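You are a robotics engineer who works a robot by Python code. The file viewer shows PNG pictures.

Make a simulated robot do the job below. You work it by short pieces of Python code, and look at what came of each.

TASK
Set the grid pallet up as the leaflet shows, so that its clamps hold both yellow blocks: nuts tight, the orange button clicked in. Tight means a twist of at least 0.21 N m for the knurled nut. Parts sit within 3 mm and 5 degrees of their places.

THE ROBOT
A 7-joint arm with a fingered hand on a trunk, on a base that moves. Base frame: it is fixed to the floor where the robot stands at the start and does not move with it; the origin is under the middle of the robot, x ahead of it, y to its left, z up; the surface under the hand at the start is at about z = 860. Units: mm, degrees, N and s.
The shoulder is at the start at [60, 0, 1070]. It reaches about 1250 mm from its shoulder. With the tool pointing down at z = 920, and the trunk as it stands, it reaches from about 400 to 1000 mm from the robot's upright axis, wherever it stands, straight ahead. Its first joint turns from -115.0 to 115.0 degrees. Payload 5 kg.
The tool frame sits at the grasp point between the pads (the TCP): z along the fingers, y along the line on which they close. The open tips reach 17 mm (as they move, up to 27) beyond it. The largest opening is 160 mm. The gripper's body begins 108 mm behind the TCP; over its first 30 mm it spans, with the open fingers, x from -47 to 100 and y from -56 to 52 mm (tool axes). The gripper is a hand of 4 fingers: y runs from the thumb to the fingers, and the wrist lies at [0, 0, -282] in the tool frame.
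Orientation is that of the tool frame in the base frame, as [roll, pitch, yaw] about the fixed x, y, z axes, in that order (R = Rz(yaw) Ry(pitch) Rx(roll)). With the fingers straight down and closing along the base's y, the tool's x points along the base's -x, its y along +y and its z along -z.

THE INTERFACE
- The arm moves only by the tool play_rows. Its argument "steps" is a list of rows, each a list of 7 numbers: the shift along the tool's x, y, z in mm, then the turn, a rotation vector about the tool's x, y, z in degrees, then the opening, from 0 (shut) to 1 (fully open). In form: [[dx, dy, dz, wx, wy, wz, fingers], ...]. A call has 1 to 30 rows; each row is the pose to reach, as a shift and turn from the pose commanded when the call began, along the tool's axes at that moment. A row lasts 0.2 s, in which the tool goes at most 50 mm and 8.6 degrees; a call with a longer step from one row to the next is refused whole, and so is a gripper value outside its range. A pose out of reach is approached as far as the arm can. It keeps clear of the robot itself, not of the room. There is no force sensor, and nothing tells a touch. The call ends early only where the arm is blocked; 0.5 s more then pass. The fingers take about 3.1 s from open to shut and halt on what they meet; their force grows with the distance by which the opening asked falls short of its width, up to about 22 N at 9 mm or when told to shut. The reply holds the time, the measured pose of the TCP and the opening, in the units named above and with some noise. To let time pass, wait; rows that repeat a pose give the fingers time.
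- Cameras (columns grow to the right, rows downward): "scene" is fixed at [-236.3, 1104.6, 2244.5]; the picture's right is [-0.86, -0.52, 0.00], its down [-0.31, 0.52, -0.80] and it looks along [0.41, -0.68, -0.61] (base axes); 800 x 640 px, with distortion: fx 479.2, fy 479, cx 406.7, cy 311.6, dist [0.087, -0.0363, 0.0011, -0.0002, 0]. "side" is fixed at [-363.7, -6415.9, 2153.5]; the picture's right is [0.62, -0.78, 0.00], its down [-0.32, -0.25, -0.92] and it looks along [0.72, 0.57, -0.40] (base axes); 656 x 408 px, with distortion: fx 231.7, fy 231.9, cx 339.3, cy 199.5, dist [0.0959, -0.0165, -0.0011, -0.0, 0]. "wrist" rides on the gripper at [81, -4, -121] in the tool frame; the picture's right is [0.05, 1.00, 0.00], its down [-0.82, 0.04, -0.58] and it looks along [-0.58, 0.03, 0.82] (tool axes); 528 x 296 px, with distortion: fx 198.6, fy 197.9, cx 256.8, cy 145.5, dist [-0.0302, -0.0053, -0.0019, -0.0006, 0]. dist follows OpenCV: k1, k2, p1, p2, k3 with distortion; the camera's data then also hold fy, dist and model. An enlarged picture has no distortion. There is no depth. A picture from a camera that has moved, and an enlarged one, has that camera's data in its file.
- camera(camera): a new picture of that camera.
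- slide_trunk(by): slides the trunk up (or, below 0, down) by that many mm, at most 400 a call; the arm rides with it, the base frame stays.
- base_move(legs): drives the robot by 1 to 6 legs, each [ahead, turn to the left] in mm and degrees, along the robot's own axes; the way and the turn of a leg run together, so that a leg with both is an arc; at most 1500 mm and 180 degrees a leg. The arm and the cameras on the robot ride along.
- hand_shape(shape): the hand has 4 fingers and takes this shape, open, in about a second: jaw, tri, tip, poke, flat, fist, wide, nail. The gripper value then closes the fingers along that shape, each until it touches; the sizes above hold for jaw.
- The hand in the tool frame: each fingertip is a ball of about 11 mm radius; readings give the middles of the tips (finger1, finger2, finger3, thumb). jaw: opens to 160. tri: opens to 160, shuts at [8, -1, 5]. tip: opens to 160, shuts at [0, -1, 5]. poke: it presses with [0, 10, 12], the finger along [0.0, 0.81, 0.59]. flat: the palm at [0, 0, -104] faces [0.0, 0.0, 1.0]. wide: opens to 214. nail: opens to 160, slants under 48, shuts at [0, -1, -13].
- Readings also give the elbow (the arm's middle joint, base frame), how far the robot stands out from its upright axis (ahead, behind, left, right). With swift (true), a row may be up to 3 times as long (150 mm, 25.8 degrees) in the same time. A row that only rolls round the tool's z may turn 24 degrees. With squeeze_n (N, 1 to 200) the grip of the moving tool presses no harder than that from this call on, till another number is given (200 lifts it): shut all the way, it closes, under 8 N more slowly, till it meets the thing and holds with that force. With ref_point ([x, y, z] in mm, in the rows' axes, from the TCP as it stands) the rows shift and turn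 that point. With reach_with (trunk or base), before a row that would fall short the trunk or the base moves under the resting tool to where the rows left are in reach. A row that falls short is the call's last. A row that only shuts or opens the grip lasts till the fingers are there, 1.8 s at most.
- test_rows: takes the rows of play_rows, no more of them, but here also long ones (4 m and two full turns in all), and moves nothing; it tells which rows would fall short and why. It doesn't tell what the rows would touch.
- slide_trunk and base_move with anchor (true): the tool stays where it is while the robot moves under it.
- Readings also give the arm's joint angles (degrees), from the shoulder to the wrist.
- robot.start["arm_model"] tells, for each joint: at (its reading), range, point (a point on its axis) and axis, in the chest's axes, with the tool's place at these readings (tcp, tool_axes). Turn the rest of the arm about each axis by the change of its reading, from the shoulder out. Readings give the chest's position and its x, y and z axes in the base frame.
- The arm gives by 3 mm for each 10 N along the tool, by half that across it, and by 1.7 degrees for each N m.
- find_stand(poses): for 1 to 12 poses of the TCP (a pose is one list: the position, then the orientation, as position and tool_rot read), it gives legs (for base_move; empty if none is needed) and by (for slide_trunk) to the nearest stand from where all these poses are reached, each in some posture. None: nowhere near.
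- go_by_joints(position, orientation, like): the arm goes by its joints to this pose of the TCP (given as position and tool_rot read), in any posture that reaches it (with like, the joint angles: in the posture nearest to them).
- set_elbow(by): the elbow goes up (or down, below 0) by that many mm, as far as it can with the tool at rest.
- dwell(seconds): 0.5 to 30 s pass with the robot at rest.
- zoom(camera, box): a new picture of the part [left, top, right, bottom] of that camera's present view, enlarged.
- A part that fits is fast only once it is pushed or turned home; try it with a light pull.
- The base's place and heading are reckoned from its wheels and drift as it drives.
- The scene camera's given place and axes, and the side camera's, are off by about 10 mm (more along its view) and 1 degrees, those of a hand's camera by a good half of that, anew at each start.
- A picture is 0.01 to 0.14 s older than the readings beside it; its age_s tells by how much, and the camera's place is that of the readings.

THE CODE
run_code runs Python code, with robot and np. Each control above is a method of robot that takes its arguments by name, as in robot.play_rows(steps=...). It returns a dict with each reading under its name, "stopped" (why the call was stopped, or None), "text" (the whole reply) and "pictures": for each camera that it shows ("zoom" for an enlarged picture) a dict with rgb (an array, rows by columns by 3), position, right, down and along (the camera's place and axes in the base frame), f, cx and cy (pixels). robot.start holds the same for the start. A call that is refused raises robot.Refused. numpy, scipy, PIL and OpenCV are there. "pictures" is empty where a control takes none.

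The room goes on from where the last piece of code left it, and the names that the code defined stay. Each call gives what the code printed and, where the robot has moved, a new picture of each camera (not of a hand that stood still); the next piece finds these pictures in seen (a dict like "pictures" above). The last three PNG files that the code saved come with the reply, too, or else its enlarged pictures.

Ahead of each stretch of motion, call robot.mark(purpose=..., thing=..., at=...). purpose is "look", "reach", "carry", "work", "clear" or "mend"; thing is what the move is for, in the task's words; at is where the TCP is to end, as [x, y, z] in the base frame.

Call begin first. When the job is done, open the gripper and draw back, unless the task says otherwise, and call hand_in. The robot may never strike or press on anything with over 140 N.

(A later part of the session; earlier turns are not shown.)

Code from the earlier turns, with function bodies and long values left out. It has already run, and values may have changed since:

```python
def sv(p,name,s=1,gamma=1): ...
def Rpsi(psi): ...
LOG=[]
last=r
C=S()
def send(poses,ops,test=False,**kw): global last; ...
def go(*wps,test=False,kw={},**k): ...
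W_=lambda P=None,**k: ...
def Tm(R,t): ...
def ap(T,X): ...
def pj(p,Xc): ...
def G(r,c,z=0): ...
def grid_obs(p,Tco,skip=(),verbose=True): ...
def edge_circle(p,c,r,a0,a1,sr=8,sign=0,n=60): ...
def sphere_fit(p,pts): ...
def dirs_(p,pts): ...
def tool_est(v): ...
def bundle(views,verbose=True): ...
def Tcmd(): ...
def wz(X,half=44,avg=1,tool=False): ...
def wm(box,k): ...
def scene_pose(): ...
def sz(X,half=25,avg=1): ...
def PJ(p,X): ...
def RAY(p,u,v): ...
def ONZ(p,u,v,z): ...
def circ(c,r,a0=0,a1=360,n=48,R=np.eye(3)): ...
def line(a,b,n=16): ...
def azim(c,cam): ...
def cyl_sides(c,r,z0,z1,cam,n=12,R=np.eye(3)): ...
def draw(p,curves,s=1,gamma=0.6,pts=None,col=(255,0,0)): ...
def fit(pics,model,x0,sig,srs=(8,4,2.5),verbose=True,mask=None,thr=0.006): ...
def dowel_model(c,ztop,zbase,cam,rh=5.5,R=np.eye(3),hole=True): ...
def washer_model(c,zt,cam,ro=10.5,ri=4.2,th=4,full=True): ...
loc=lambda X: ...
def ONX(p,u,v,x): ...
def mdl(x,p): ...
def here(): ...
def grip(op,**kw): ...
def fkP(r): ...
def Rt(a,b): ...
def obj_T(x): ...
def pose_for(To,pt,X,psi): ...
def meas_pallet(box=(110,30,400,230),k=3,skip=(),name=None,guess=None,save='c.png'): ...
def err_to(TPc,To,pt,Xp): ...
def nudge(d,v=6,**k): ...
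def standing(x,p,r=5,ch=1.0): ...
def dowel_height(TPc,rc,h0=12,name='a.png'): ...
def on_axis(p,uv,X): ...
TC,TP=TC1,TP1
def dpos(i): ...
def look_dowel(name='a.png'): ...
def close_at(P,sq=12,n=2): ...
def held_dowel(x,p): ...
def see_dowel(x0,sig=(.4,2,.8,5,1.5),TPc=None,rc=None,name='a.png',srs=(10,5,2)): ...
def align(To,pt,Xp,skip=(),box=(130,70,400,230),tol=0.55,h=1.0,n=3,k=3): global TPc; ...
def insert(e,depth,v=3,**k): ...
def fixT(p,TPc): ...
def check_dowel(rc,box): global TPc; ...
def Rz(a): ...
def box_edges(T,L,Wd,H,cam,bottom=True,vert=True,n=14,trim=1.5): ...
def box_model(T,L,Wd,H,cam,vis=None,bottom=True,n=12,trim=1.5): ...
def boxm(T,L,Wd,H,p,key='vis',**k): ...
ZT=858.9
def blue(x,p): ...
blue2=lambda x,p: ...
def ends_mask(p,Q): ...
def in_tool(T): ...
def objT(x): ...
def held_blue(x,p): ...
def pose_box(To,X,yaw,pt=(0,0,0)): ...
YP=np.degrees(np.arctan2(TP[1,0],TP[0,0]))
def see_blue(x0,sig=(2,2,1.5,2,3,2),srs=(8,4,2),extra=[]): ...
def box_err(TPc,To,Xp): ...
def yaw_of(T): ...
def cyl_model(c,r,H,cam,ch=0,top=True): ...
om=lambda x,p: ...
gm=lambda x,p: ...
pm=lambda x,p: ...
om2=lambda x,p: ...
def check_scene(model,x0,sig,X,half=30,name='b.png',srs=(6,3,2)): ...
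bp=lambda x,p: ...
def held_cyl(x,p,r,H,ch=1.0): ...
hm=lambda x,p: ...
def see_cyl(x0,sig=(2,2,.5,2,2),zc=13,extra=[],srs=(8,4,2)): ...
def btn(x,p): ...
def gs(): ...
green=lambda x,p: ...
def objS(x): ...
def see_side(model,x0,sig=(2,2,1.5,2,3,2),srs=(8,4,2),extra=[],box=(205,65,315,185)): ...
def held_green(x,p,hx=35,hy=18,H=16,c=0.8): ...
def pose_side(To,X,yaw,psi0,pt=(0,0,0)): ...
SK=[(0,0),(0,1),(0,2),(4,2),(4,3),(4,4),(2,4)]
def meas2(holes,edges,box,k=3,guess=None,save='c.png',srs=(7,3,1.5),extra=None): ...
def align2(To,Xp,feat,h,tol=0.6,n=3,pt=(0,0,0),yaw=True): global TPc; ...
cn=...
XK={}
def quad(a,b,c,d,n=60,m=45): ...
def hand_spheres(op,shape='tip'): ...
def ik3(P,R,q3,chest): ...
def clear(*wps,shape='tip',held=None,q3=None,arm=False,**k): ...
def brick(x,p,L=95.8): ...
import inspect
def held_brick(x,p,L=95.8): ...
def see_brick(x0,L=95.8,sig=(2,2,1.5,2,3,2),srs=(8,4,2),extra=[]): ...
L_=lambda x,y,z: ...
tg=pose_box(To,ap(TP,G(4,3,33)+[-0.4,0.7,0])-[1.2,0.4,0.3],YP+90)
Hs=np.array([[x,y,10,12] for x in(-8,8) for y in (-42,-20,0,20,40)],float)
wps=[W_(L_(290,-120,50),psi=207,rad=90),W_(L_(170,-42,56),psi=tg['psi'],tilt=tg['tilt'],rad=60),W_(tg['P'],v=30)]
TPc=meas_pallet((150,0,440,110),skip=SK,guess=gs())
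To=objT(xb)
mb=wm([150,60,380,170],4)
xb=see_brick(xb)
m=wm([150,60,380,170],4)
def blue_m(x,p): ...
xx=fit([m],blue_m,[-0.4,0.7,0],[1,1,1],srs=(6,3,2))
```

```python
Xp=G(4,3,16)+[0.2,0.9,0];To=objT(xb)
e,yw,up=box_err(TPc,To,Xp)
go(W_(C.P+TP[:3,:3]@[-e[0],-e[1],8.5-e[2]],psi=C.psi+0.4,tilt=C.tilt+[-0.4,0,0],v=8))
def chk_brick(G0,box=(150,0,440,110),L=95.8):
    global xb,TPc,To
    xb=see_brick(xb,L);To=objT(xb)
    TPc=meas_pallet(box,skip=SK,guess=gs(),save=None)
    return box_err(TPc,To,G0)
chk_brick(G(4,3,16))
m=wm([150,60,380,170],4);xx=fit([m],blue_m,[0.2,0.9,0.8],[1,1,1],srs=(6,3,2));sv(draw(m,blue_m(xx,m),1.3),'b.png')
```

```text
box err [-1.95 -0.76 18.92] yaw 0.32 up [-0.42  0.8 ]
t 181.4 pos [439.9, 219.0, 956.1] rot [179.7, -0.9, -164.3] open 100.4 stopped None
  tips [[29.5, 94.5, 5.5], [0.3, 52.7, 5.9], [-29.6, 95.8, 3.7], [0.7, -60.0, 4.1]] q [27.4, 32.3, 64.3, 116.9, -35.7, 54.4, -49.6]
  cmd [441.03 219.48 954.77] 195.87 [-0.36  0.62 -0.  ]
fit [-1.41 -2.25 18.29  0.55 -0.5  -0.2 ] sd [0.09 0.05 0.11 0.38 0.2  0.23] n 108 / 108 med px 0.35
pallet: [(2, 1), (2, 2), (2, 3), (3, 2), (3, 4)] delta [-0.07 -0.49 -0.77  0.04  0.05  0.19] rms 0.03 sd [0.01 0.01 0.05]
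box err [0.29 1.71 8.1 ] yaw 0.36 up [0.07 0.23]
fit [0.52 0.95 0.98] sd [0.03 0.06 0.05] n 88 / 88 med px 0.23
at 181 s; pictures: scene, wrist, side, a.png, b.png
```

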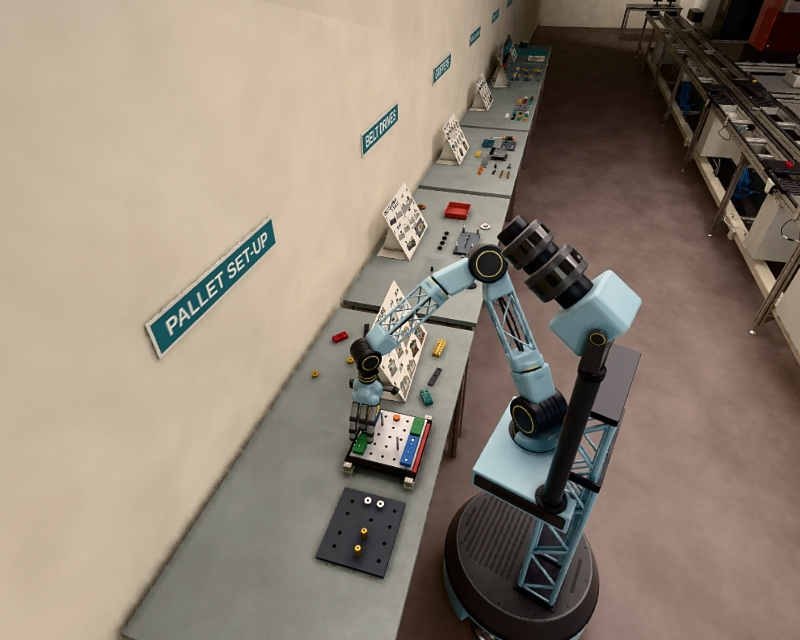

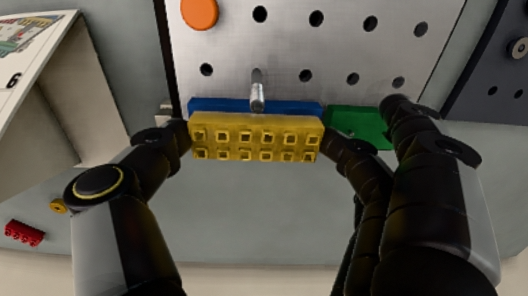

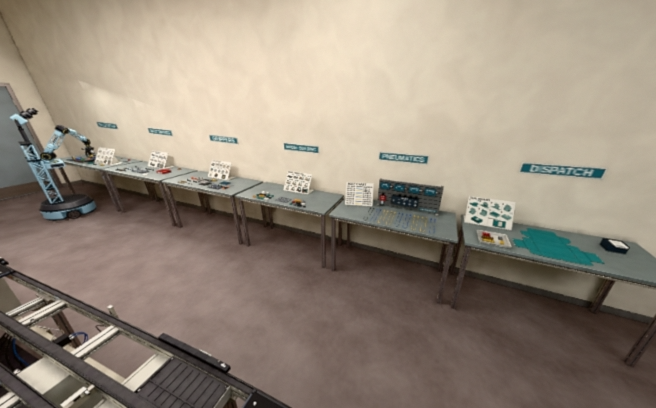

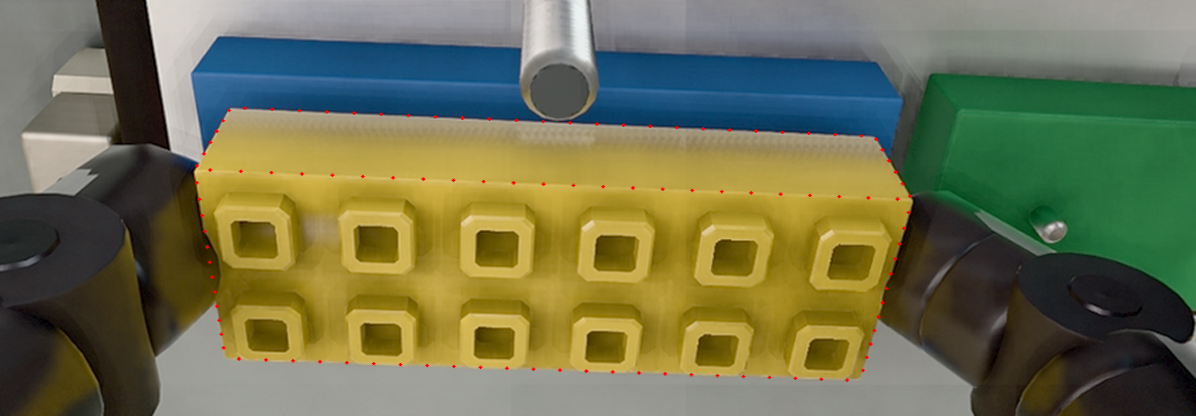

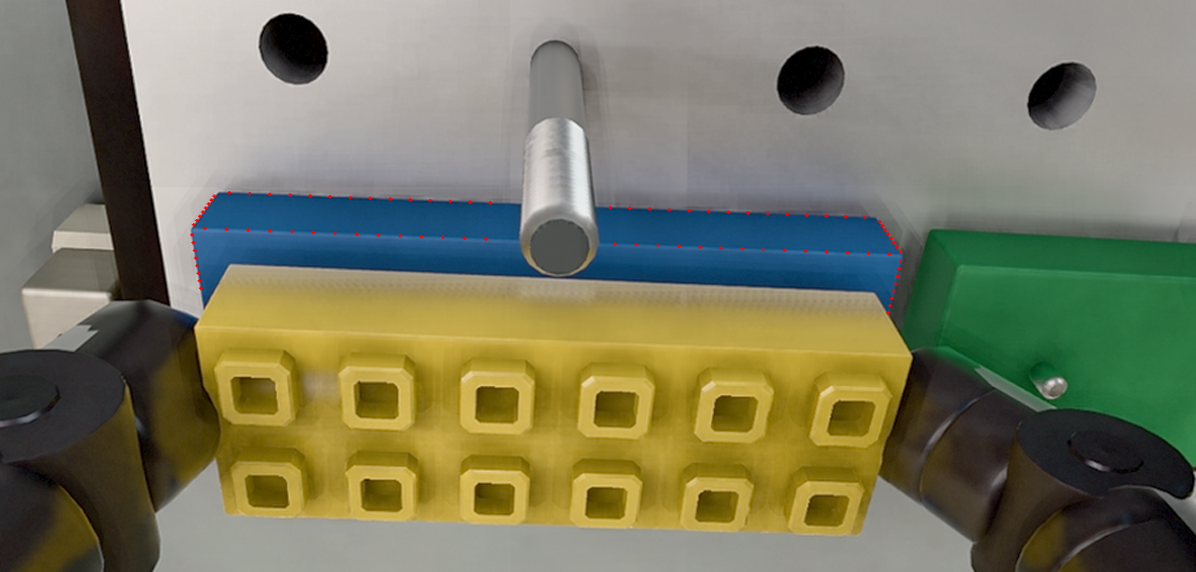

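```python
go(W_(C.P+TP[:3,:3]@[0.1,-0.8,-1.5],psi=C.psi+0.5,v=4,rad=1),W_(C.P+TP[:3,:3]@[0.1,-0.8,-8.4],v=3))
chk_brick(G(4,3,16))
m=wm([150,60,380,170],4);xx=fit([m],blue_m,[0.2,0.9,0.8],[1,1,1],srs=(6,3,2));sv(draw(m,blue_m(xx,m),1.3),'b.png')
```

```text
t 182.4 pos [442.0, 218.1, 947.7] rot [179.6, -0.5, -163.7] open 100.3 stopped None
  tips [[29.5, 94.5, 5.5], [0.3, 52.7, 5.9], [-29.6, 95.8, 3.7], [0.7, -60.0, 4.1]] q [27.3, 32.6, 63.7, 117.6, -36.6, 53.0, -49.6]
  cmd [441.34 218.73 946.37] 196.37 [-0.36  0.62 -0.  ]
fit [-1.45 -2.28 18.27  0.58 -0.7  -0.2 ] sd [0.09 0.05 0.11 0.38 0.19 0.23] n 107 / 108 med px 0.34
pallet: [(2, 1), (2, 2), (2, 3), (3, 2), (3, 4)] delta [-0.68  0.15 -0.9  -0.1   0.48  0.22] rms 0.04 sd [0.01 0.02 0.05]
box err [0.92 0.17 0.37] yaw 0.83 up [-0.57  0.11]
fit [0.52 0.95 0.98] sd [0.03 0.05 0.05] n 88 / 88 med px 0.23
at 182 s; pictures: scene, wrist, side, a.png, b.png
```

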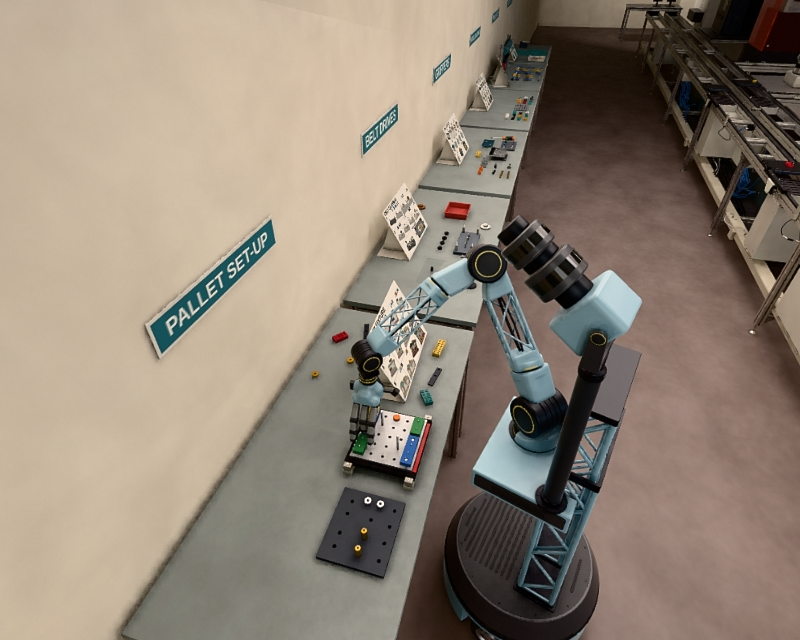

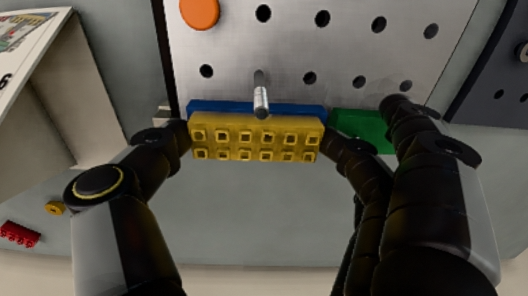

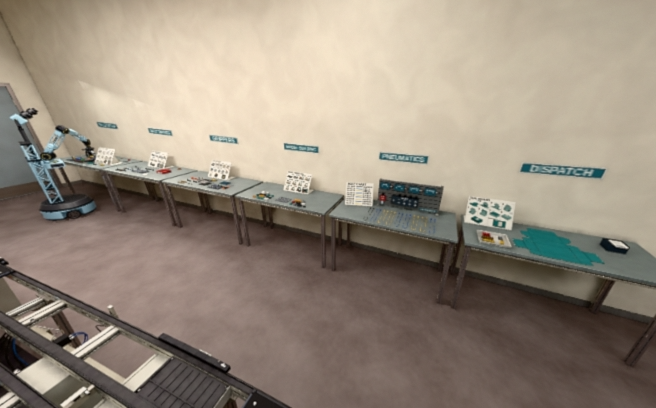

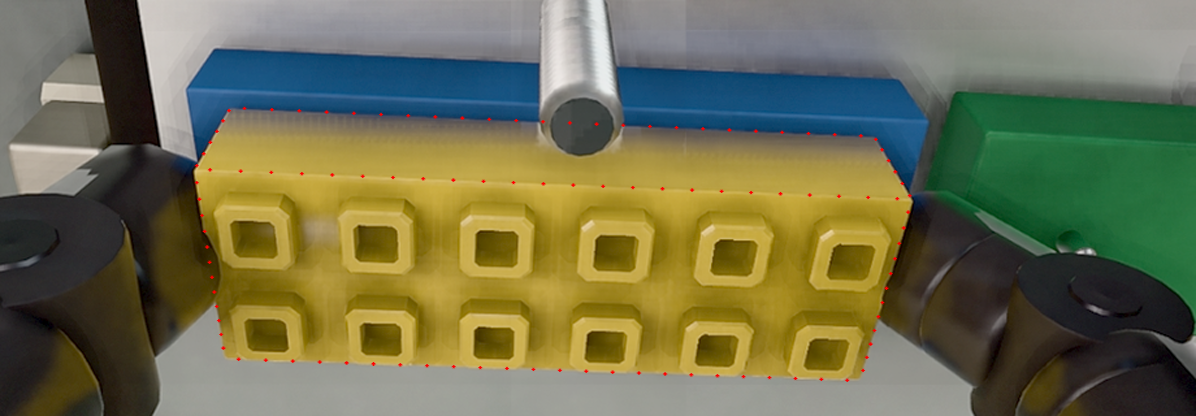

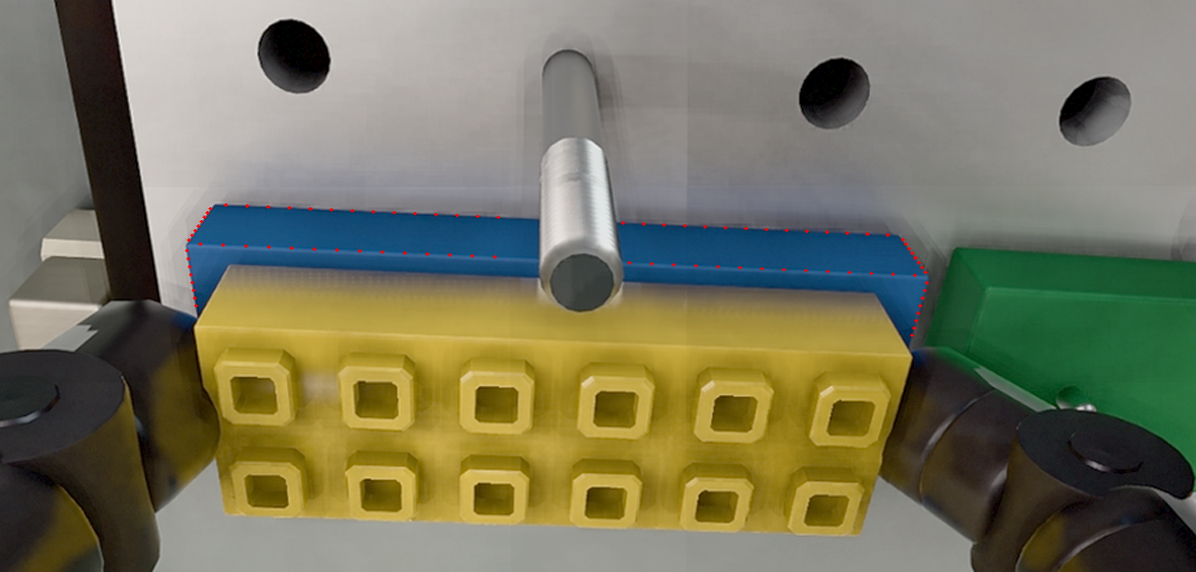

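```python
robot.mark(purpose='work',thing='first yellow block',at=(C.P+[0,0,-3]).tolist())
nudge([0,0,-3],v=2)
chk_brick(G(4,3,16))
m=wm([150,60,380,170],4);xx=fit([m],blue_m,[0.2,0.9,0.8],[1,1,1],srs=(6,3,2));sv(draw(m,blue_m(xx,m),1.3),'b.png')
```

```text
t 183.0 pos [442.2, 217.9, 946.4] rot [179.5, -0.3, -163.8] open 100.4 stopped None
  tips [[29.5, 94.5, 5.5], [0.3, 52.7, 5.9], [-29.6, 95.8, 3.7], [0.7, -60.0, 4.1]] q [27.2, 32.7, 63.6, 117.7, -36.7, 52.8, -49.6]
  cmd [441.34 218.73 943.37] 196.37 [-0.36  0.62 -0.  ]
fit [-1.48 -2.31 17.67  0.31 -0.97 -0.2 ] sd [0.09 0.05 0.11 0.37 0.19 0.23] n 106 / 108 med px 0.32
pallet: [(2, 1), (2, 2), (2, 3), (3, 2), (3, 4)] delta [-1.    0.01 -2.85 -0.23  0.55  0.2 ] rms 0.05 sd [0.01 0.02 0.05]
box err [ 1.28  0.27 -0.07] yaw 0.85 up [-0.9  -0.29]
fit [0.55 0.96 0.92] sd [0.03 0.05 0.05] n 88 / 88 med px 0.23
at 183 s; pictures: scene, wrist, side, a.png, b.png
```

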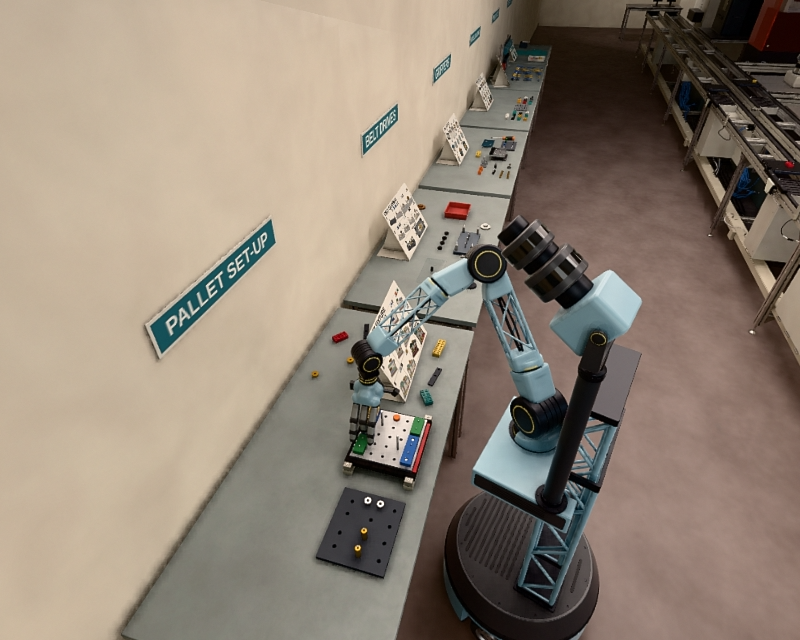

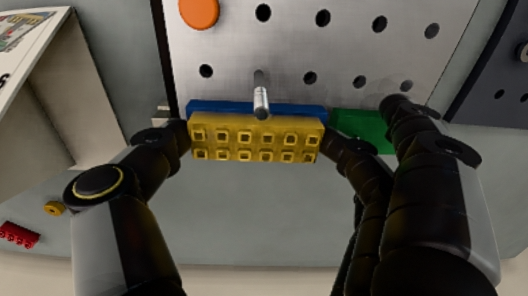

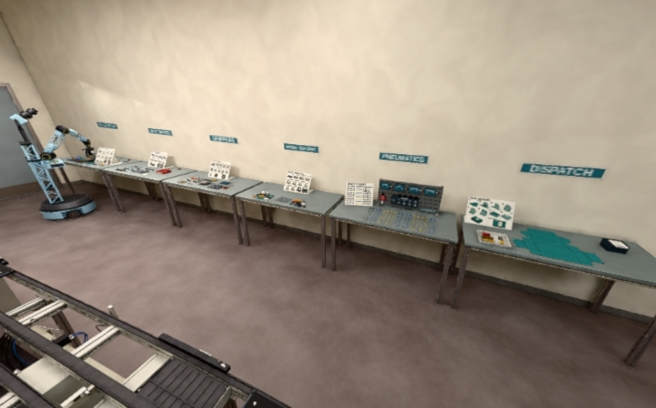

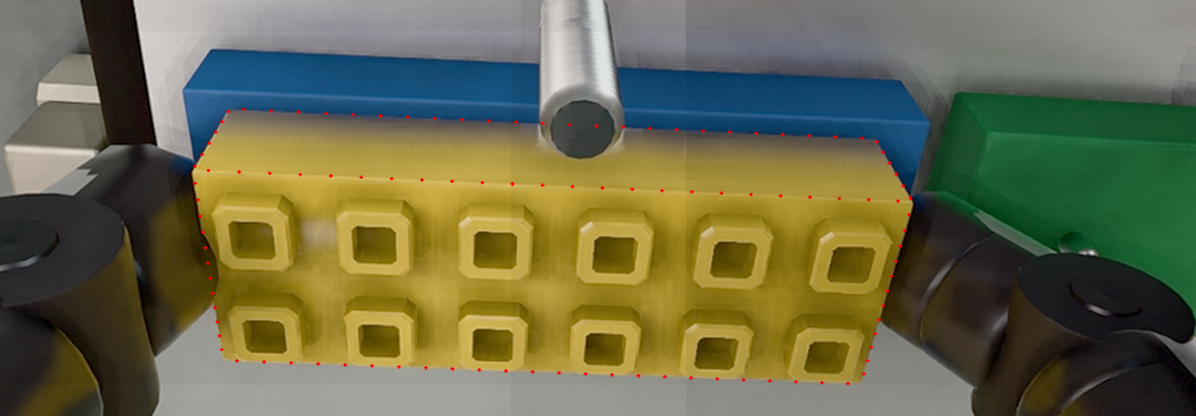

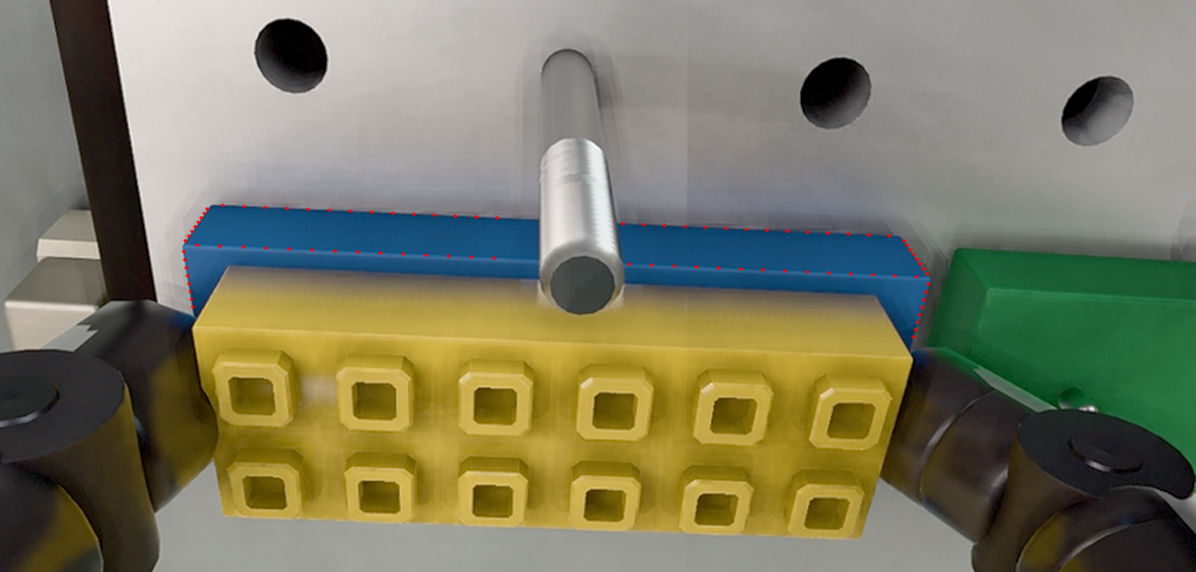

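```python
nudge([-1.3,0.3,2.3],v=2)
chk_brick(G(4,3,16))
m=wm([150,60,380,170],4);xx=fit([m],blue_m,[0.2,0.9,0.8],[1,1,1],srs=(6,3,2));sv(draw(m,blue_m(xx,m),1.3),'b.png')
print(XK)
```

```text
t 183.7 pos [440.6, 219.3, 946.5] rot [179.5, -0.4, -163.8] open 100.4 stopped None
  tips [[29.5, 94.5, 5.5], [0.3, 52.7, 5.9], [-29.6, 95.8, 3.7], [0.7, -60.0, 4.1]] q [27.3, 32.5, 63.7, 117.9, -36.5, 52.8, -49.5]
  cmd [440.   218.67 945.67] 196.37 [-0.36  0.62 -0.  ]
fit [-1.5  -2.34 17.95  0.43 -0.9  -0.08] sd [0.09 0.05 0.11 0.37 0.19 0.24] n 107 / 108 med px 0.26
pallet: [(2, 1), (2, 2), (2, 3), (3, 2), (3, 4)] delta [-1.04 -0.28 -0.84 -0.22  0.52  0.22] rms 0.05 sd [0.01 0.01 0.05]
box err [ 0.03  0.81 -0.1 ] yaw 0.72 up [-0.8  -0.15]
fit [0.48 0.95 0.95] sd [0.03 0.05 0.05] n 88 / 88 med px 0.17
{'y1': array([723.03,  88.78, 858.9 , 127.27,  95.8 ,  31.58,  19.69]), 'red': array([ 851.75, -131.75,  858.9 ,   67.4 ,   63.65,   31.56,   18.42]), 'y2': array([ 445.13, -294.14,  858.9 ,  100.4 ,   95.91,   31.62,   19.58]), 'teal': array([353.78, -21.05, 858.9 , 138.88,  63.47,  31.61,  20.04])}
at 184 s; pictures: scene, wrist, side, a.png, b.png
```

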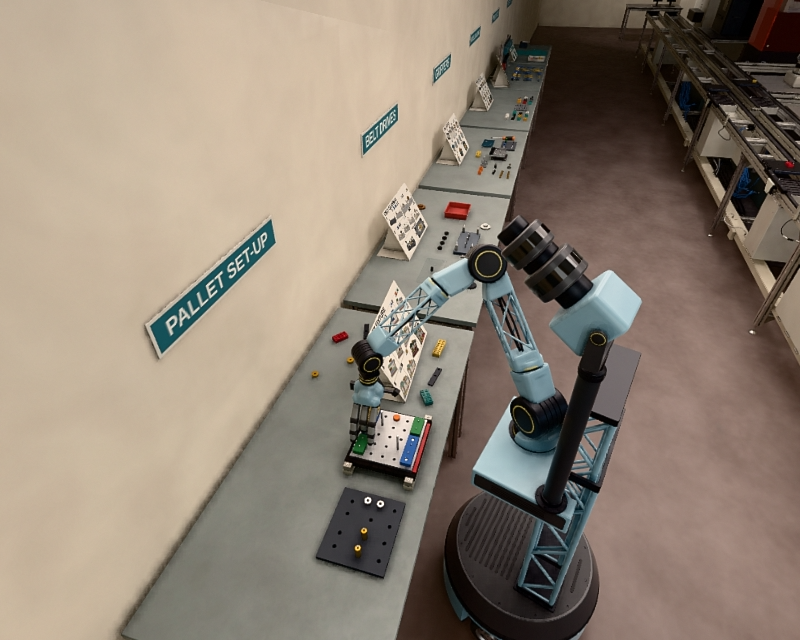

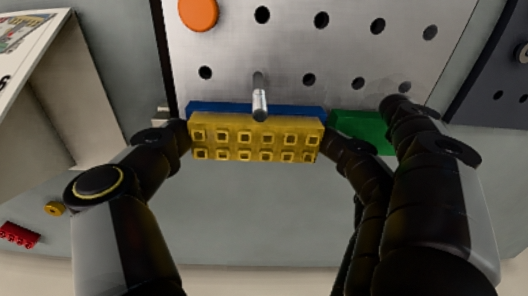

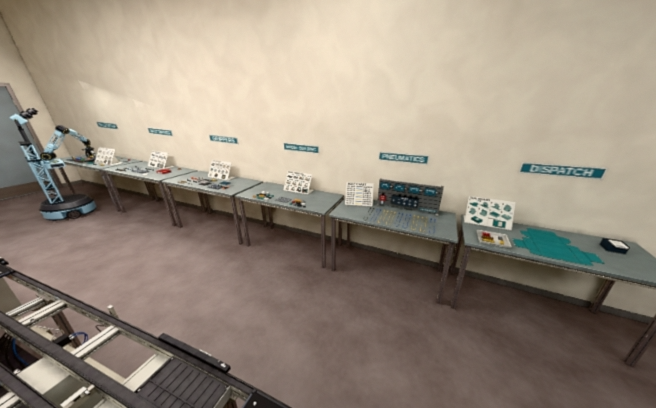

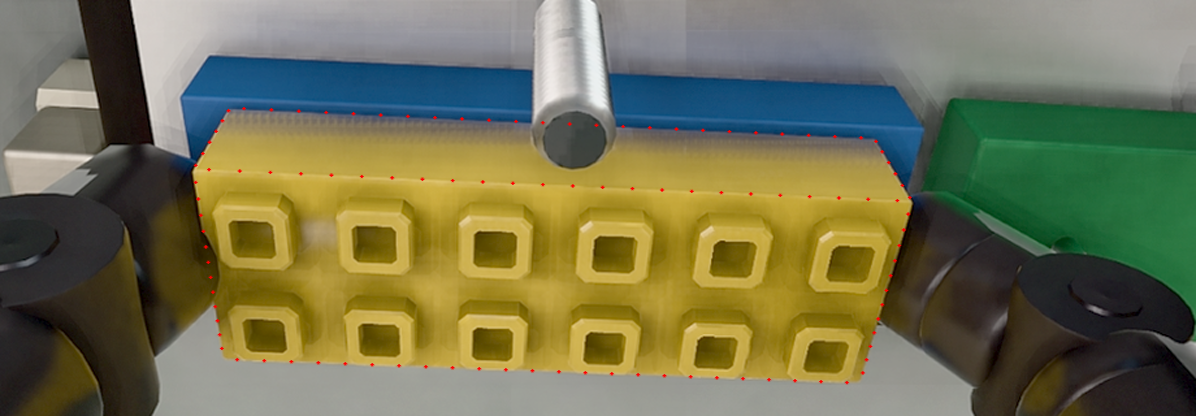

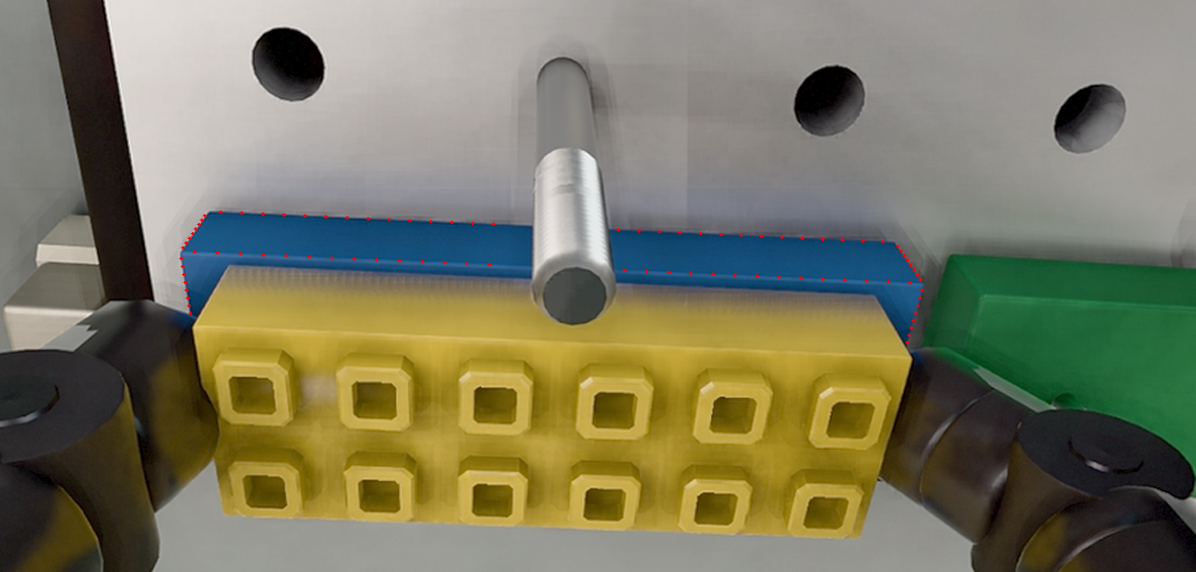

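```python
y2=XK['y2']
s=sz(np.array([410,-210,860.]),45,3);sv(s,'a.png',1.5,0.8)
print(s['rgb'].shape)
psi2=y2[3]+90
P2=np.r_[y2[:2]-[1.2,0.4],ZT+52]+Rpsi(psi2)@np.array([0,1.7,0])
up=C.P+[0,0,72]
wps=[W_(up,op=0.7,rad=25),W_(L_(-40,-110,112),psi=193,tilt=[0,0,0],rad=90),W_(L_(-70,-400,60),psi=psi2,rad=90),W_(P2)]
clear(*wps,arm=True)
go(*wps,test=True)
```

```text
(640, 800, 3)
18 rows {'leaflet': (34, 17, [-30.0, 95.0, 4.0]), 'stud11': (32, 4, [30.0, 95.0, 4.0]), 'stud33': (18, 3, [0.0, 31.0, 6.0]), 'wall': (332, 1), 'arm': (152, 0, [27.0, 31.0, 64.0, 117.0, -35.0, 54.0, -51.0])} fingers at end 112
18 every row is in reach
fingertips at the last pose, as now bent (base frame): [[398.0, -206.0, 906.0], [435.0, -241.0, 905.0], [457.0, -193.0, 907.0], [456.0, -352.0, 907.0]]
at 184 s; pictures: scene, wrist, side, a.png
```

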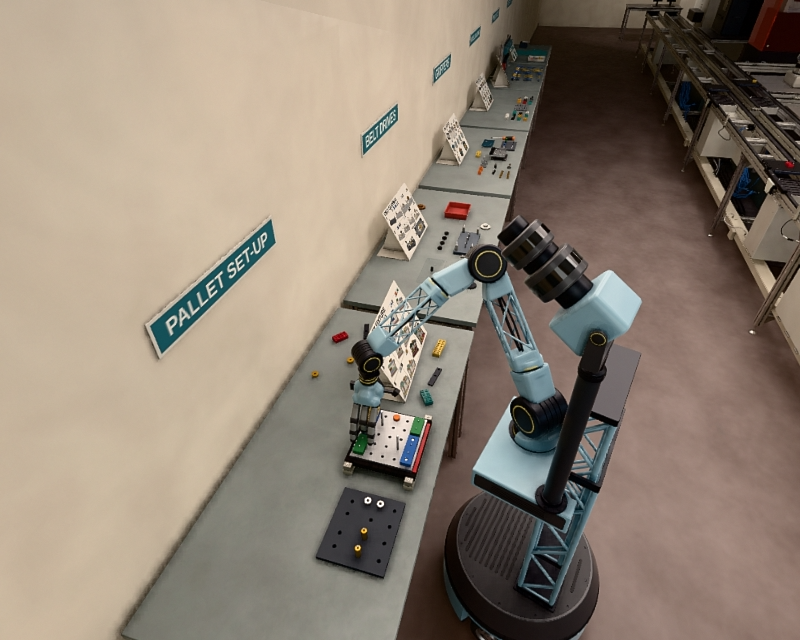

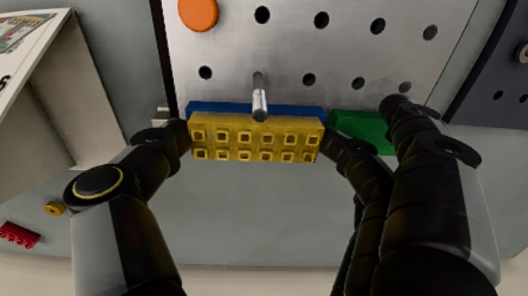

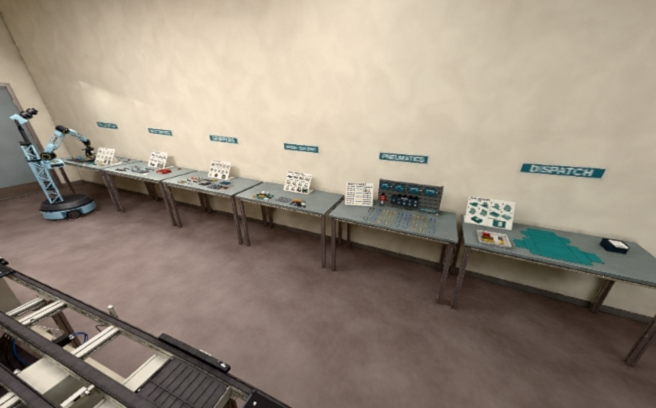

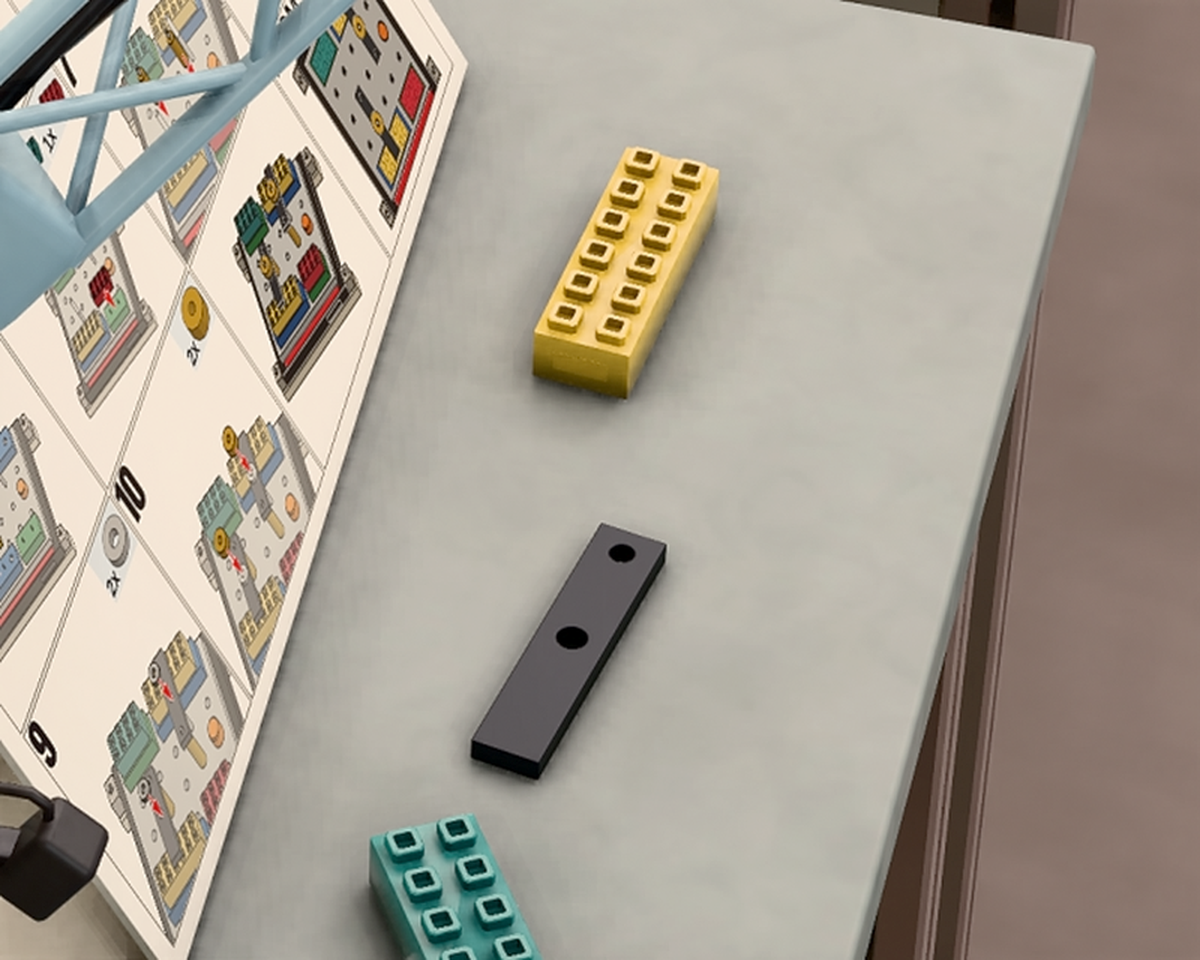

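```python
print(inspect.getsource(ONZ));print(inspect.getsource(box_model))
cn=[ONZ(s,np.array(u)/1.5,ZT+8) for u in [(603,523),(667,544),(538,763),(471,740),(622,553),(572,637)]]
print(np.array(cn))
```

```text
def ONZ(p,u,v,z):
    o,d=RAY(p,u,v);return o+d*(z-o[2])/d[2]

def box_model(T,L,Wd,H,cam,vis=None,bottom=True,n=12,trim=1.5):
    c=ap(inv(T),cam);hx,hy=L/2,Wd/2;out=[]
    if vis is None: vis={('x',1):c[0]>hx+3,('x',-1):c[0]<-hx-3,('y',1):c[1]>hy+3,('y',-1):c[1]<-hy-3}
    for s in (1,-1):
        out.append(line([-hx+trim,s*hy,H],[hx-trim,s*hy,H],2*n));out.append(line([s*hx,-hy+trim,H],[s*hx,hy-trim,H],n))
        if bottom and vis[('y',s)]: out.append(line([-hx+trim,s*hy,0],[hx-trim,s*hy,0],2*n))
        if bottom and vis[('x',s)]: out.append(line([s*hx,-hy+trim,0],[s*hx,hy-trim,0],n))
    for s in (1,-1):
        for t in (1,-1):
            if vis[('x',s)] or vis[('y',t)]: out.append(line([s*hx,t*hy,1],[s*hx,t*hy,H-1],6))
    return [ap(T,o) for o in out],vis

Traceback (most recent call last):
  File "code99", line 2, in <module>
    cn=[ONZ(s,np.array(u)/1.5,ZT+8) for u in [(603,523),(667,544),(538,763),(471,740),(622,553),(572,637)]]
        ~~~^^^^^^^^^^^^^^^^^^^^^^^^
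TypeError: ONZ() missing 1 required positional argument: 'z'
at 184 s; pictures: none, as the robot has not moved
```

```python
cn=np.array([ONZ(s,u[0]/1.5,u[1]/1.5,ZT+8) for u in [(603,523),(667,544),(538,763),(471,740),(622,553),(572,637)]])
print(cn)
d=cn[4]-cn[5];yw=np.degrees(np.arctan2(d[1],d[0]))
def strap_m(x,p,T=None):
    """x: centre-hole xyz (underside), yaw (toward the end hole), L, W, H, offset of the box middle, hole gap, r centre, r end"""
    T=Tm(Rz(x[3]),x[:3]) if T is None else T
    return boxm(T@Tm(np.eye(3),[x[7],0,0]),x[4],x[5],x[6],p)+[ap(T,circ([0,0,x[6]],x[9],n=20)),ap(T,circ([x[8],0,x[6]],x[10],n=20))]
xs2=fit([s],strap_m,[cn[5][0],cn[5][1],ZT,yw,102,20,8,0,40,4.5,4],[3,3,0.01,3,5,2,2,5,3,1,1],srs=(10,5,2.5))
sv(draw(s,strap_m(xs2,s),2)[600:1100,550:950],'a.png',1.5)
```

```text
[[ 397.57 -190.4   866.9 ]
 [ 376.44 -192.57  866.9 ]
 [ 365.85  -91.31  866.9 ]
 [ 387.32  -89.11  866.9 ]
 [ 386.37 -181.9   866.9 ]
 [ 382.21 -142.29  866.9 ]]
fit [ 382.58 -142.46  858.9   -83.88  101.59   21.73    7.64   -1.09   40.05    4.69    3.83] sd [0.1  0.27 0.01 0.09 0.25 0.12 0.23 0.22 0.27 0.13 0.13] n 166 / 166 med px 0.04
at 184 s; pictures: a.png
```

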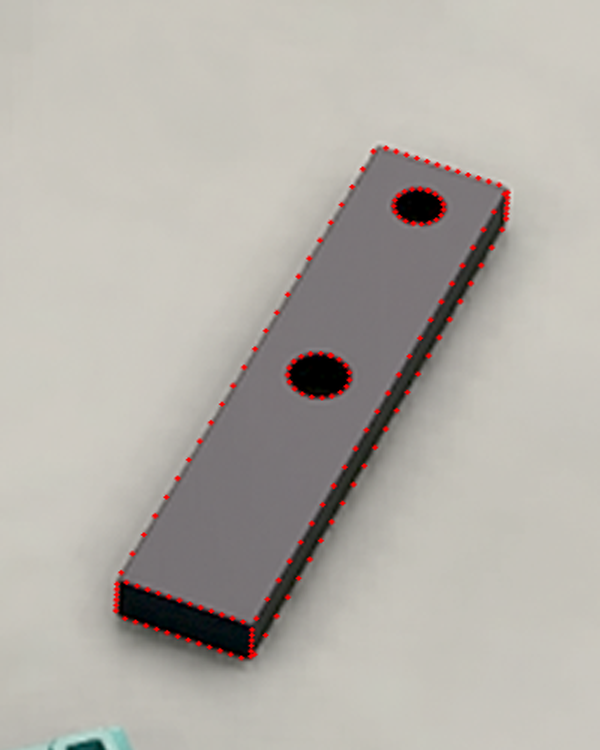

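```python
robot.mark(purpose='clear',thing='first yellow block',at=up.tolist())
send([(C.P+[0,0,0.3],C.psi,C.tilt),(C.P+[0,0,1.2],C.psi,C.tilt),(C.P+[0,0,2.0],C.psi,C.tilt)],[0.69]*3)
robot.mark(purpose='reach',thing='second yellow block',at=P2.tolist())
go(*wps)
def see_table_brick(x,L,half=70):
    p=wz(np.r_[x[:2],ZT+10],half)
    xw=fit([p],lambda x,p:brick(x,p,L),[x[0]-1,x[1],ZT,x[3]],[3,3,1.5,2],srs=(14,7,3,2))
    sv(draw(p,brick(xw,p,L),1),'a.png');in_tool(Tm(Rz(xw[3]),xw[:3]));return xw
xw=see_table_brick(y2,95.8)
sv(sz(ap(TP,G(2,2,10)),45,2),'b.png',1.3,0.8)
```

```text
t 185.6 pos [440.8, 219.7, 948.3] rot [179.6, -0.4, -163.8] open 109.4 stopped None
  tips [[30.2, 115.3, -7.6], [0.1, 66.8, 6.2], [-30.0, 115.9, -8.1], [-0.5, -65.7, 4.6]] q [27.3, 32.4, 63.8, 117.8, -36.4, 53.0, -49.6]
  cmd [440.   218.67 947.67] 196.37 [-0.36  0.62 -0.  ]
t 190.8 pos [444.6, -292.0, 911.3] rot [180.0, 0.2, -169.7] open 111.8 stopped None
  tips [[30.7, 123.8, -14.0], [0.1, 66.8, 6.2], [-29.9, 125.0, -15.2], [-0.3, -68.5, 4.5]] q [27.8, 24.2, -3.1, 114.1, 2.1, 41.6, -132.4]
  cmd [ 443.63 -292.87  910.9 ] 190.4 [0. 0. 0.]
fit [ 445.25 -294.55  858.76  100.52] sd [0.08 0.05 0.14 0.08] n 108 / 108 med px 0.25
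in tool [-1.29 -1.95 52.14] long axis [ 0.11 57.3   0.  ] up [  0.    0.  -57.3]
at 191 s; pictures: scene, wrist, side, a.png, b.png
```

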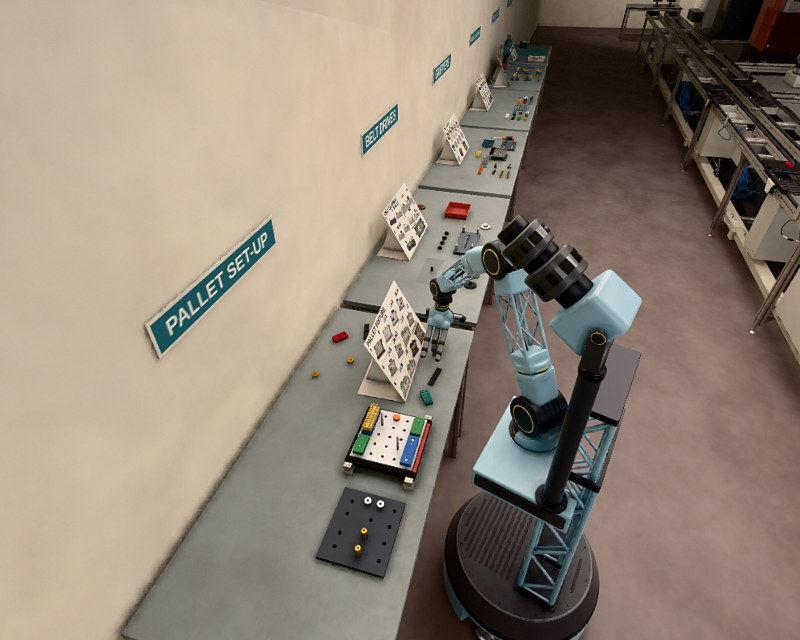

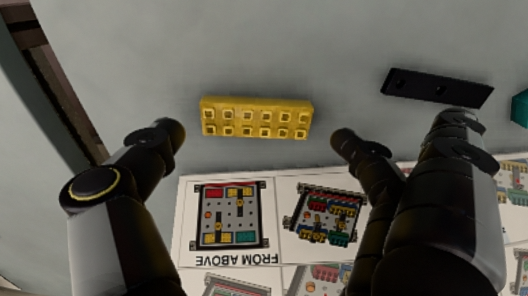

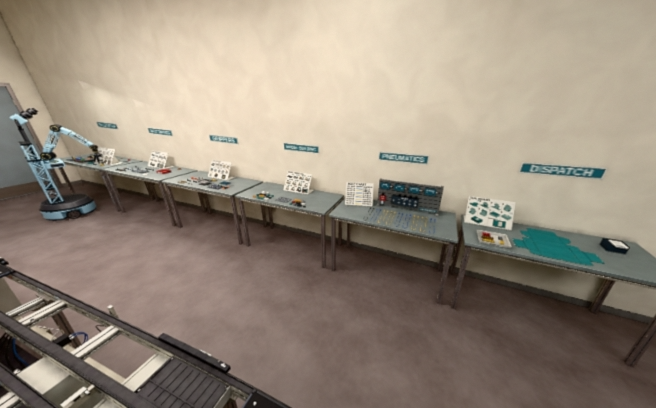

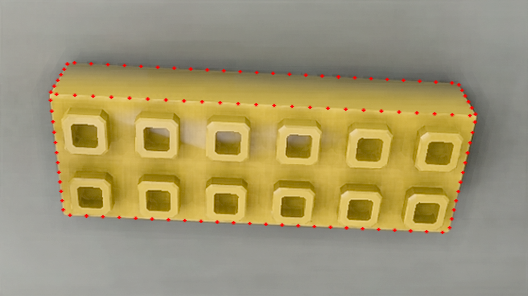

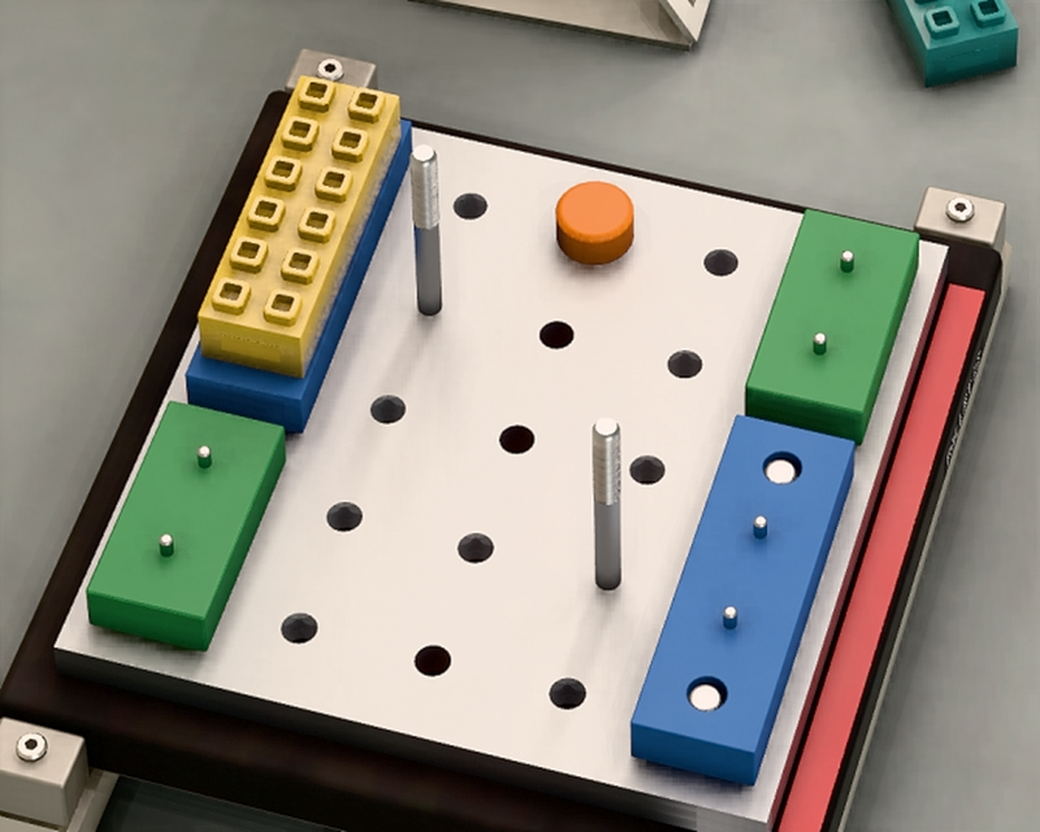

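```python
m=wm([178,172,282,270],6);sv(np.ascontiguousarray(m['rgb'][::-1,::-1]),'a.png',1.5)
m=wm([275,168,380,262],6);sv(np.ascontiguousarray(m['rgb'][::-1,::-1]),'b.png',1.5)
p=wz(np.r_[xs2[:2],ZT+8],70)
xs2w=fit([p],strap_m,xs2,[3,3,0.5,2,1,1,1,1,1,.5,.5],srs=(14,7,3,2));sv(draw(p,strap_m(xs2w,p),2),'c.png')
```

```text
fit [ 381.39 -141.88  858.94  -83.73  101.79   21.87    7.45   -0.86   39.98    4.68    3.86] sd [0.06 0.5  0.47 0.05 0.32 0.09 0.15 0.13 0.19 0.08 0.08] n 166 / 166 med px 0.05
at 191 s; pictures: a.png, b.png, c.png
```

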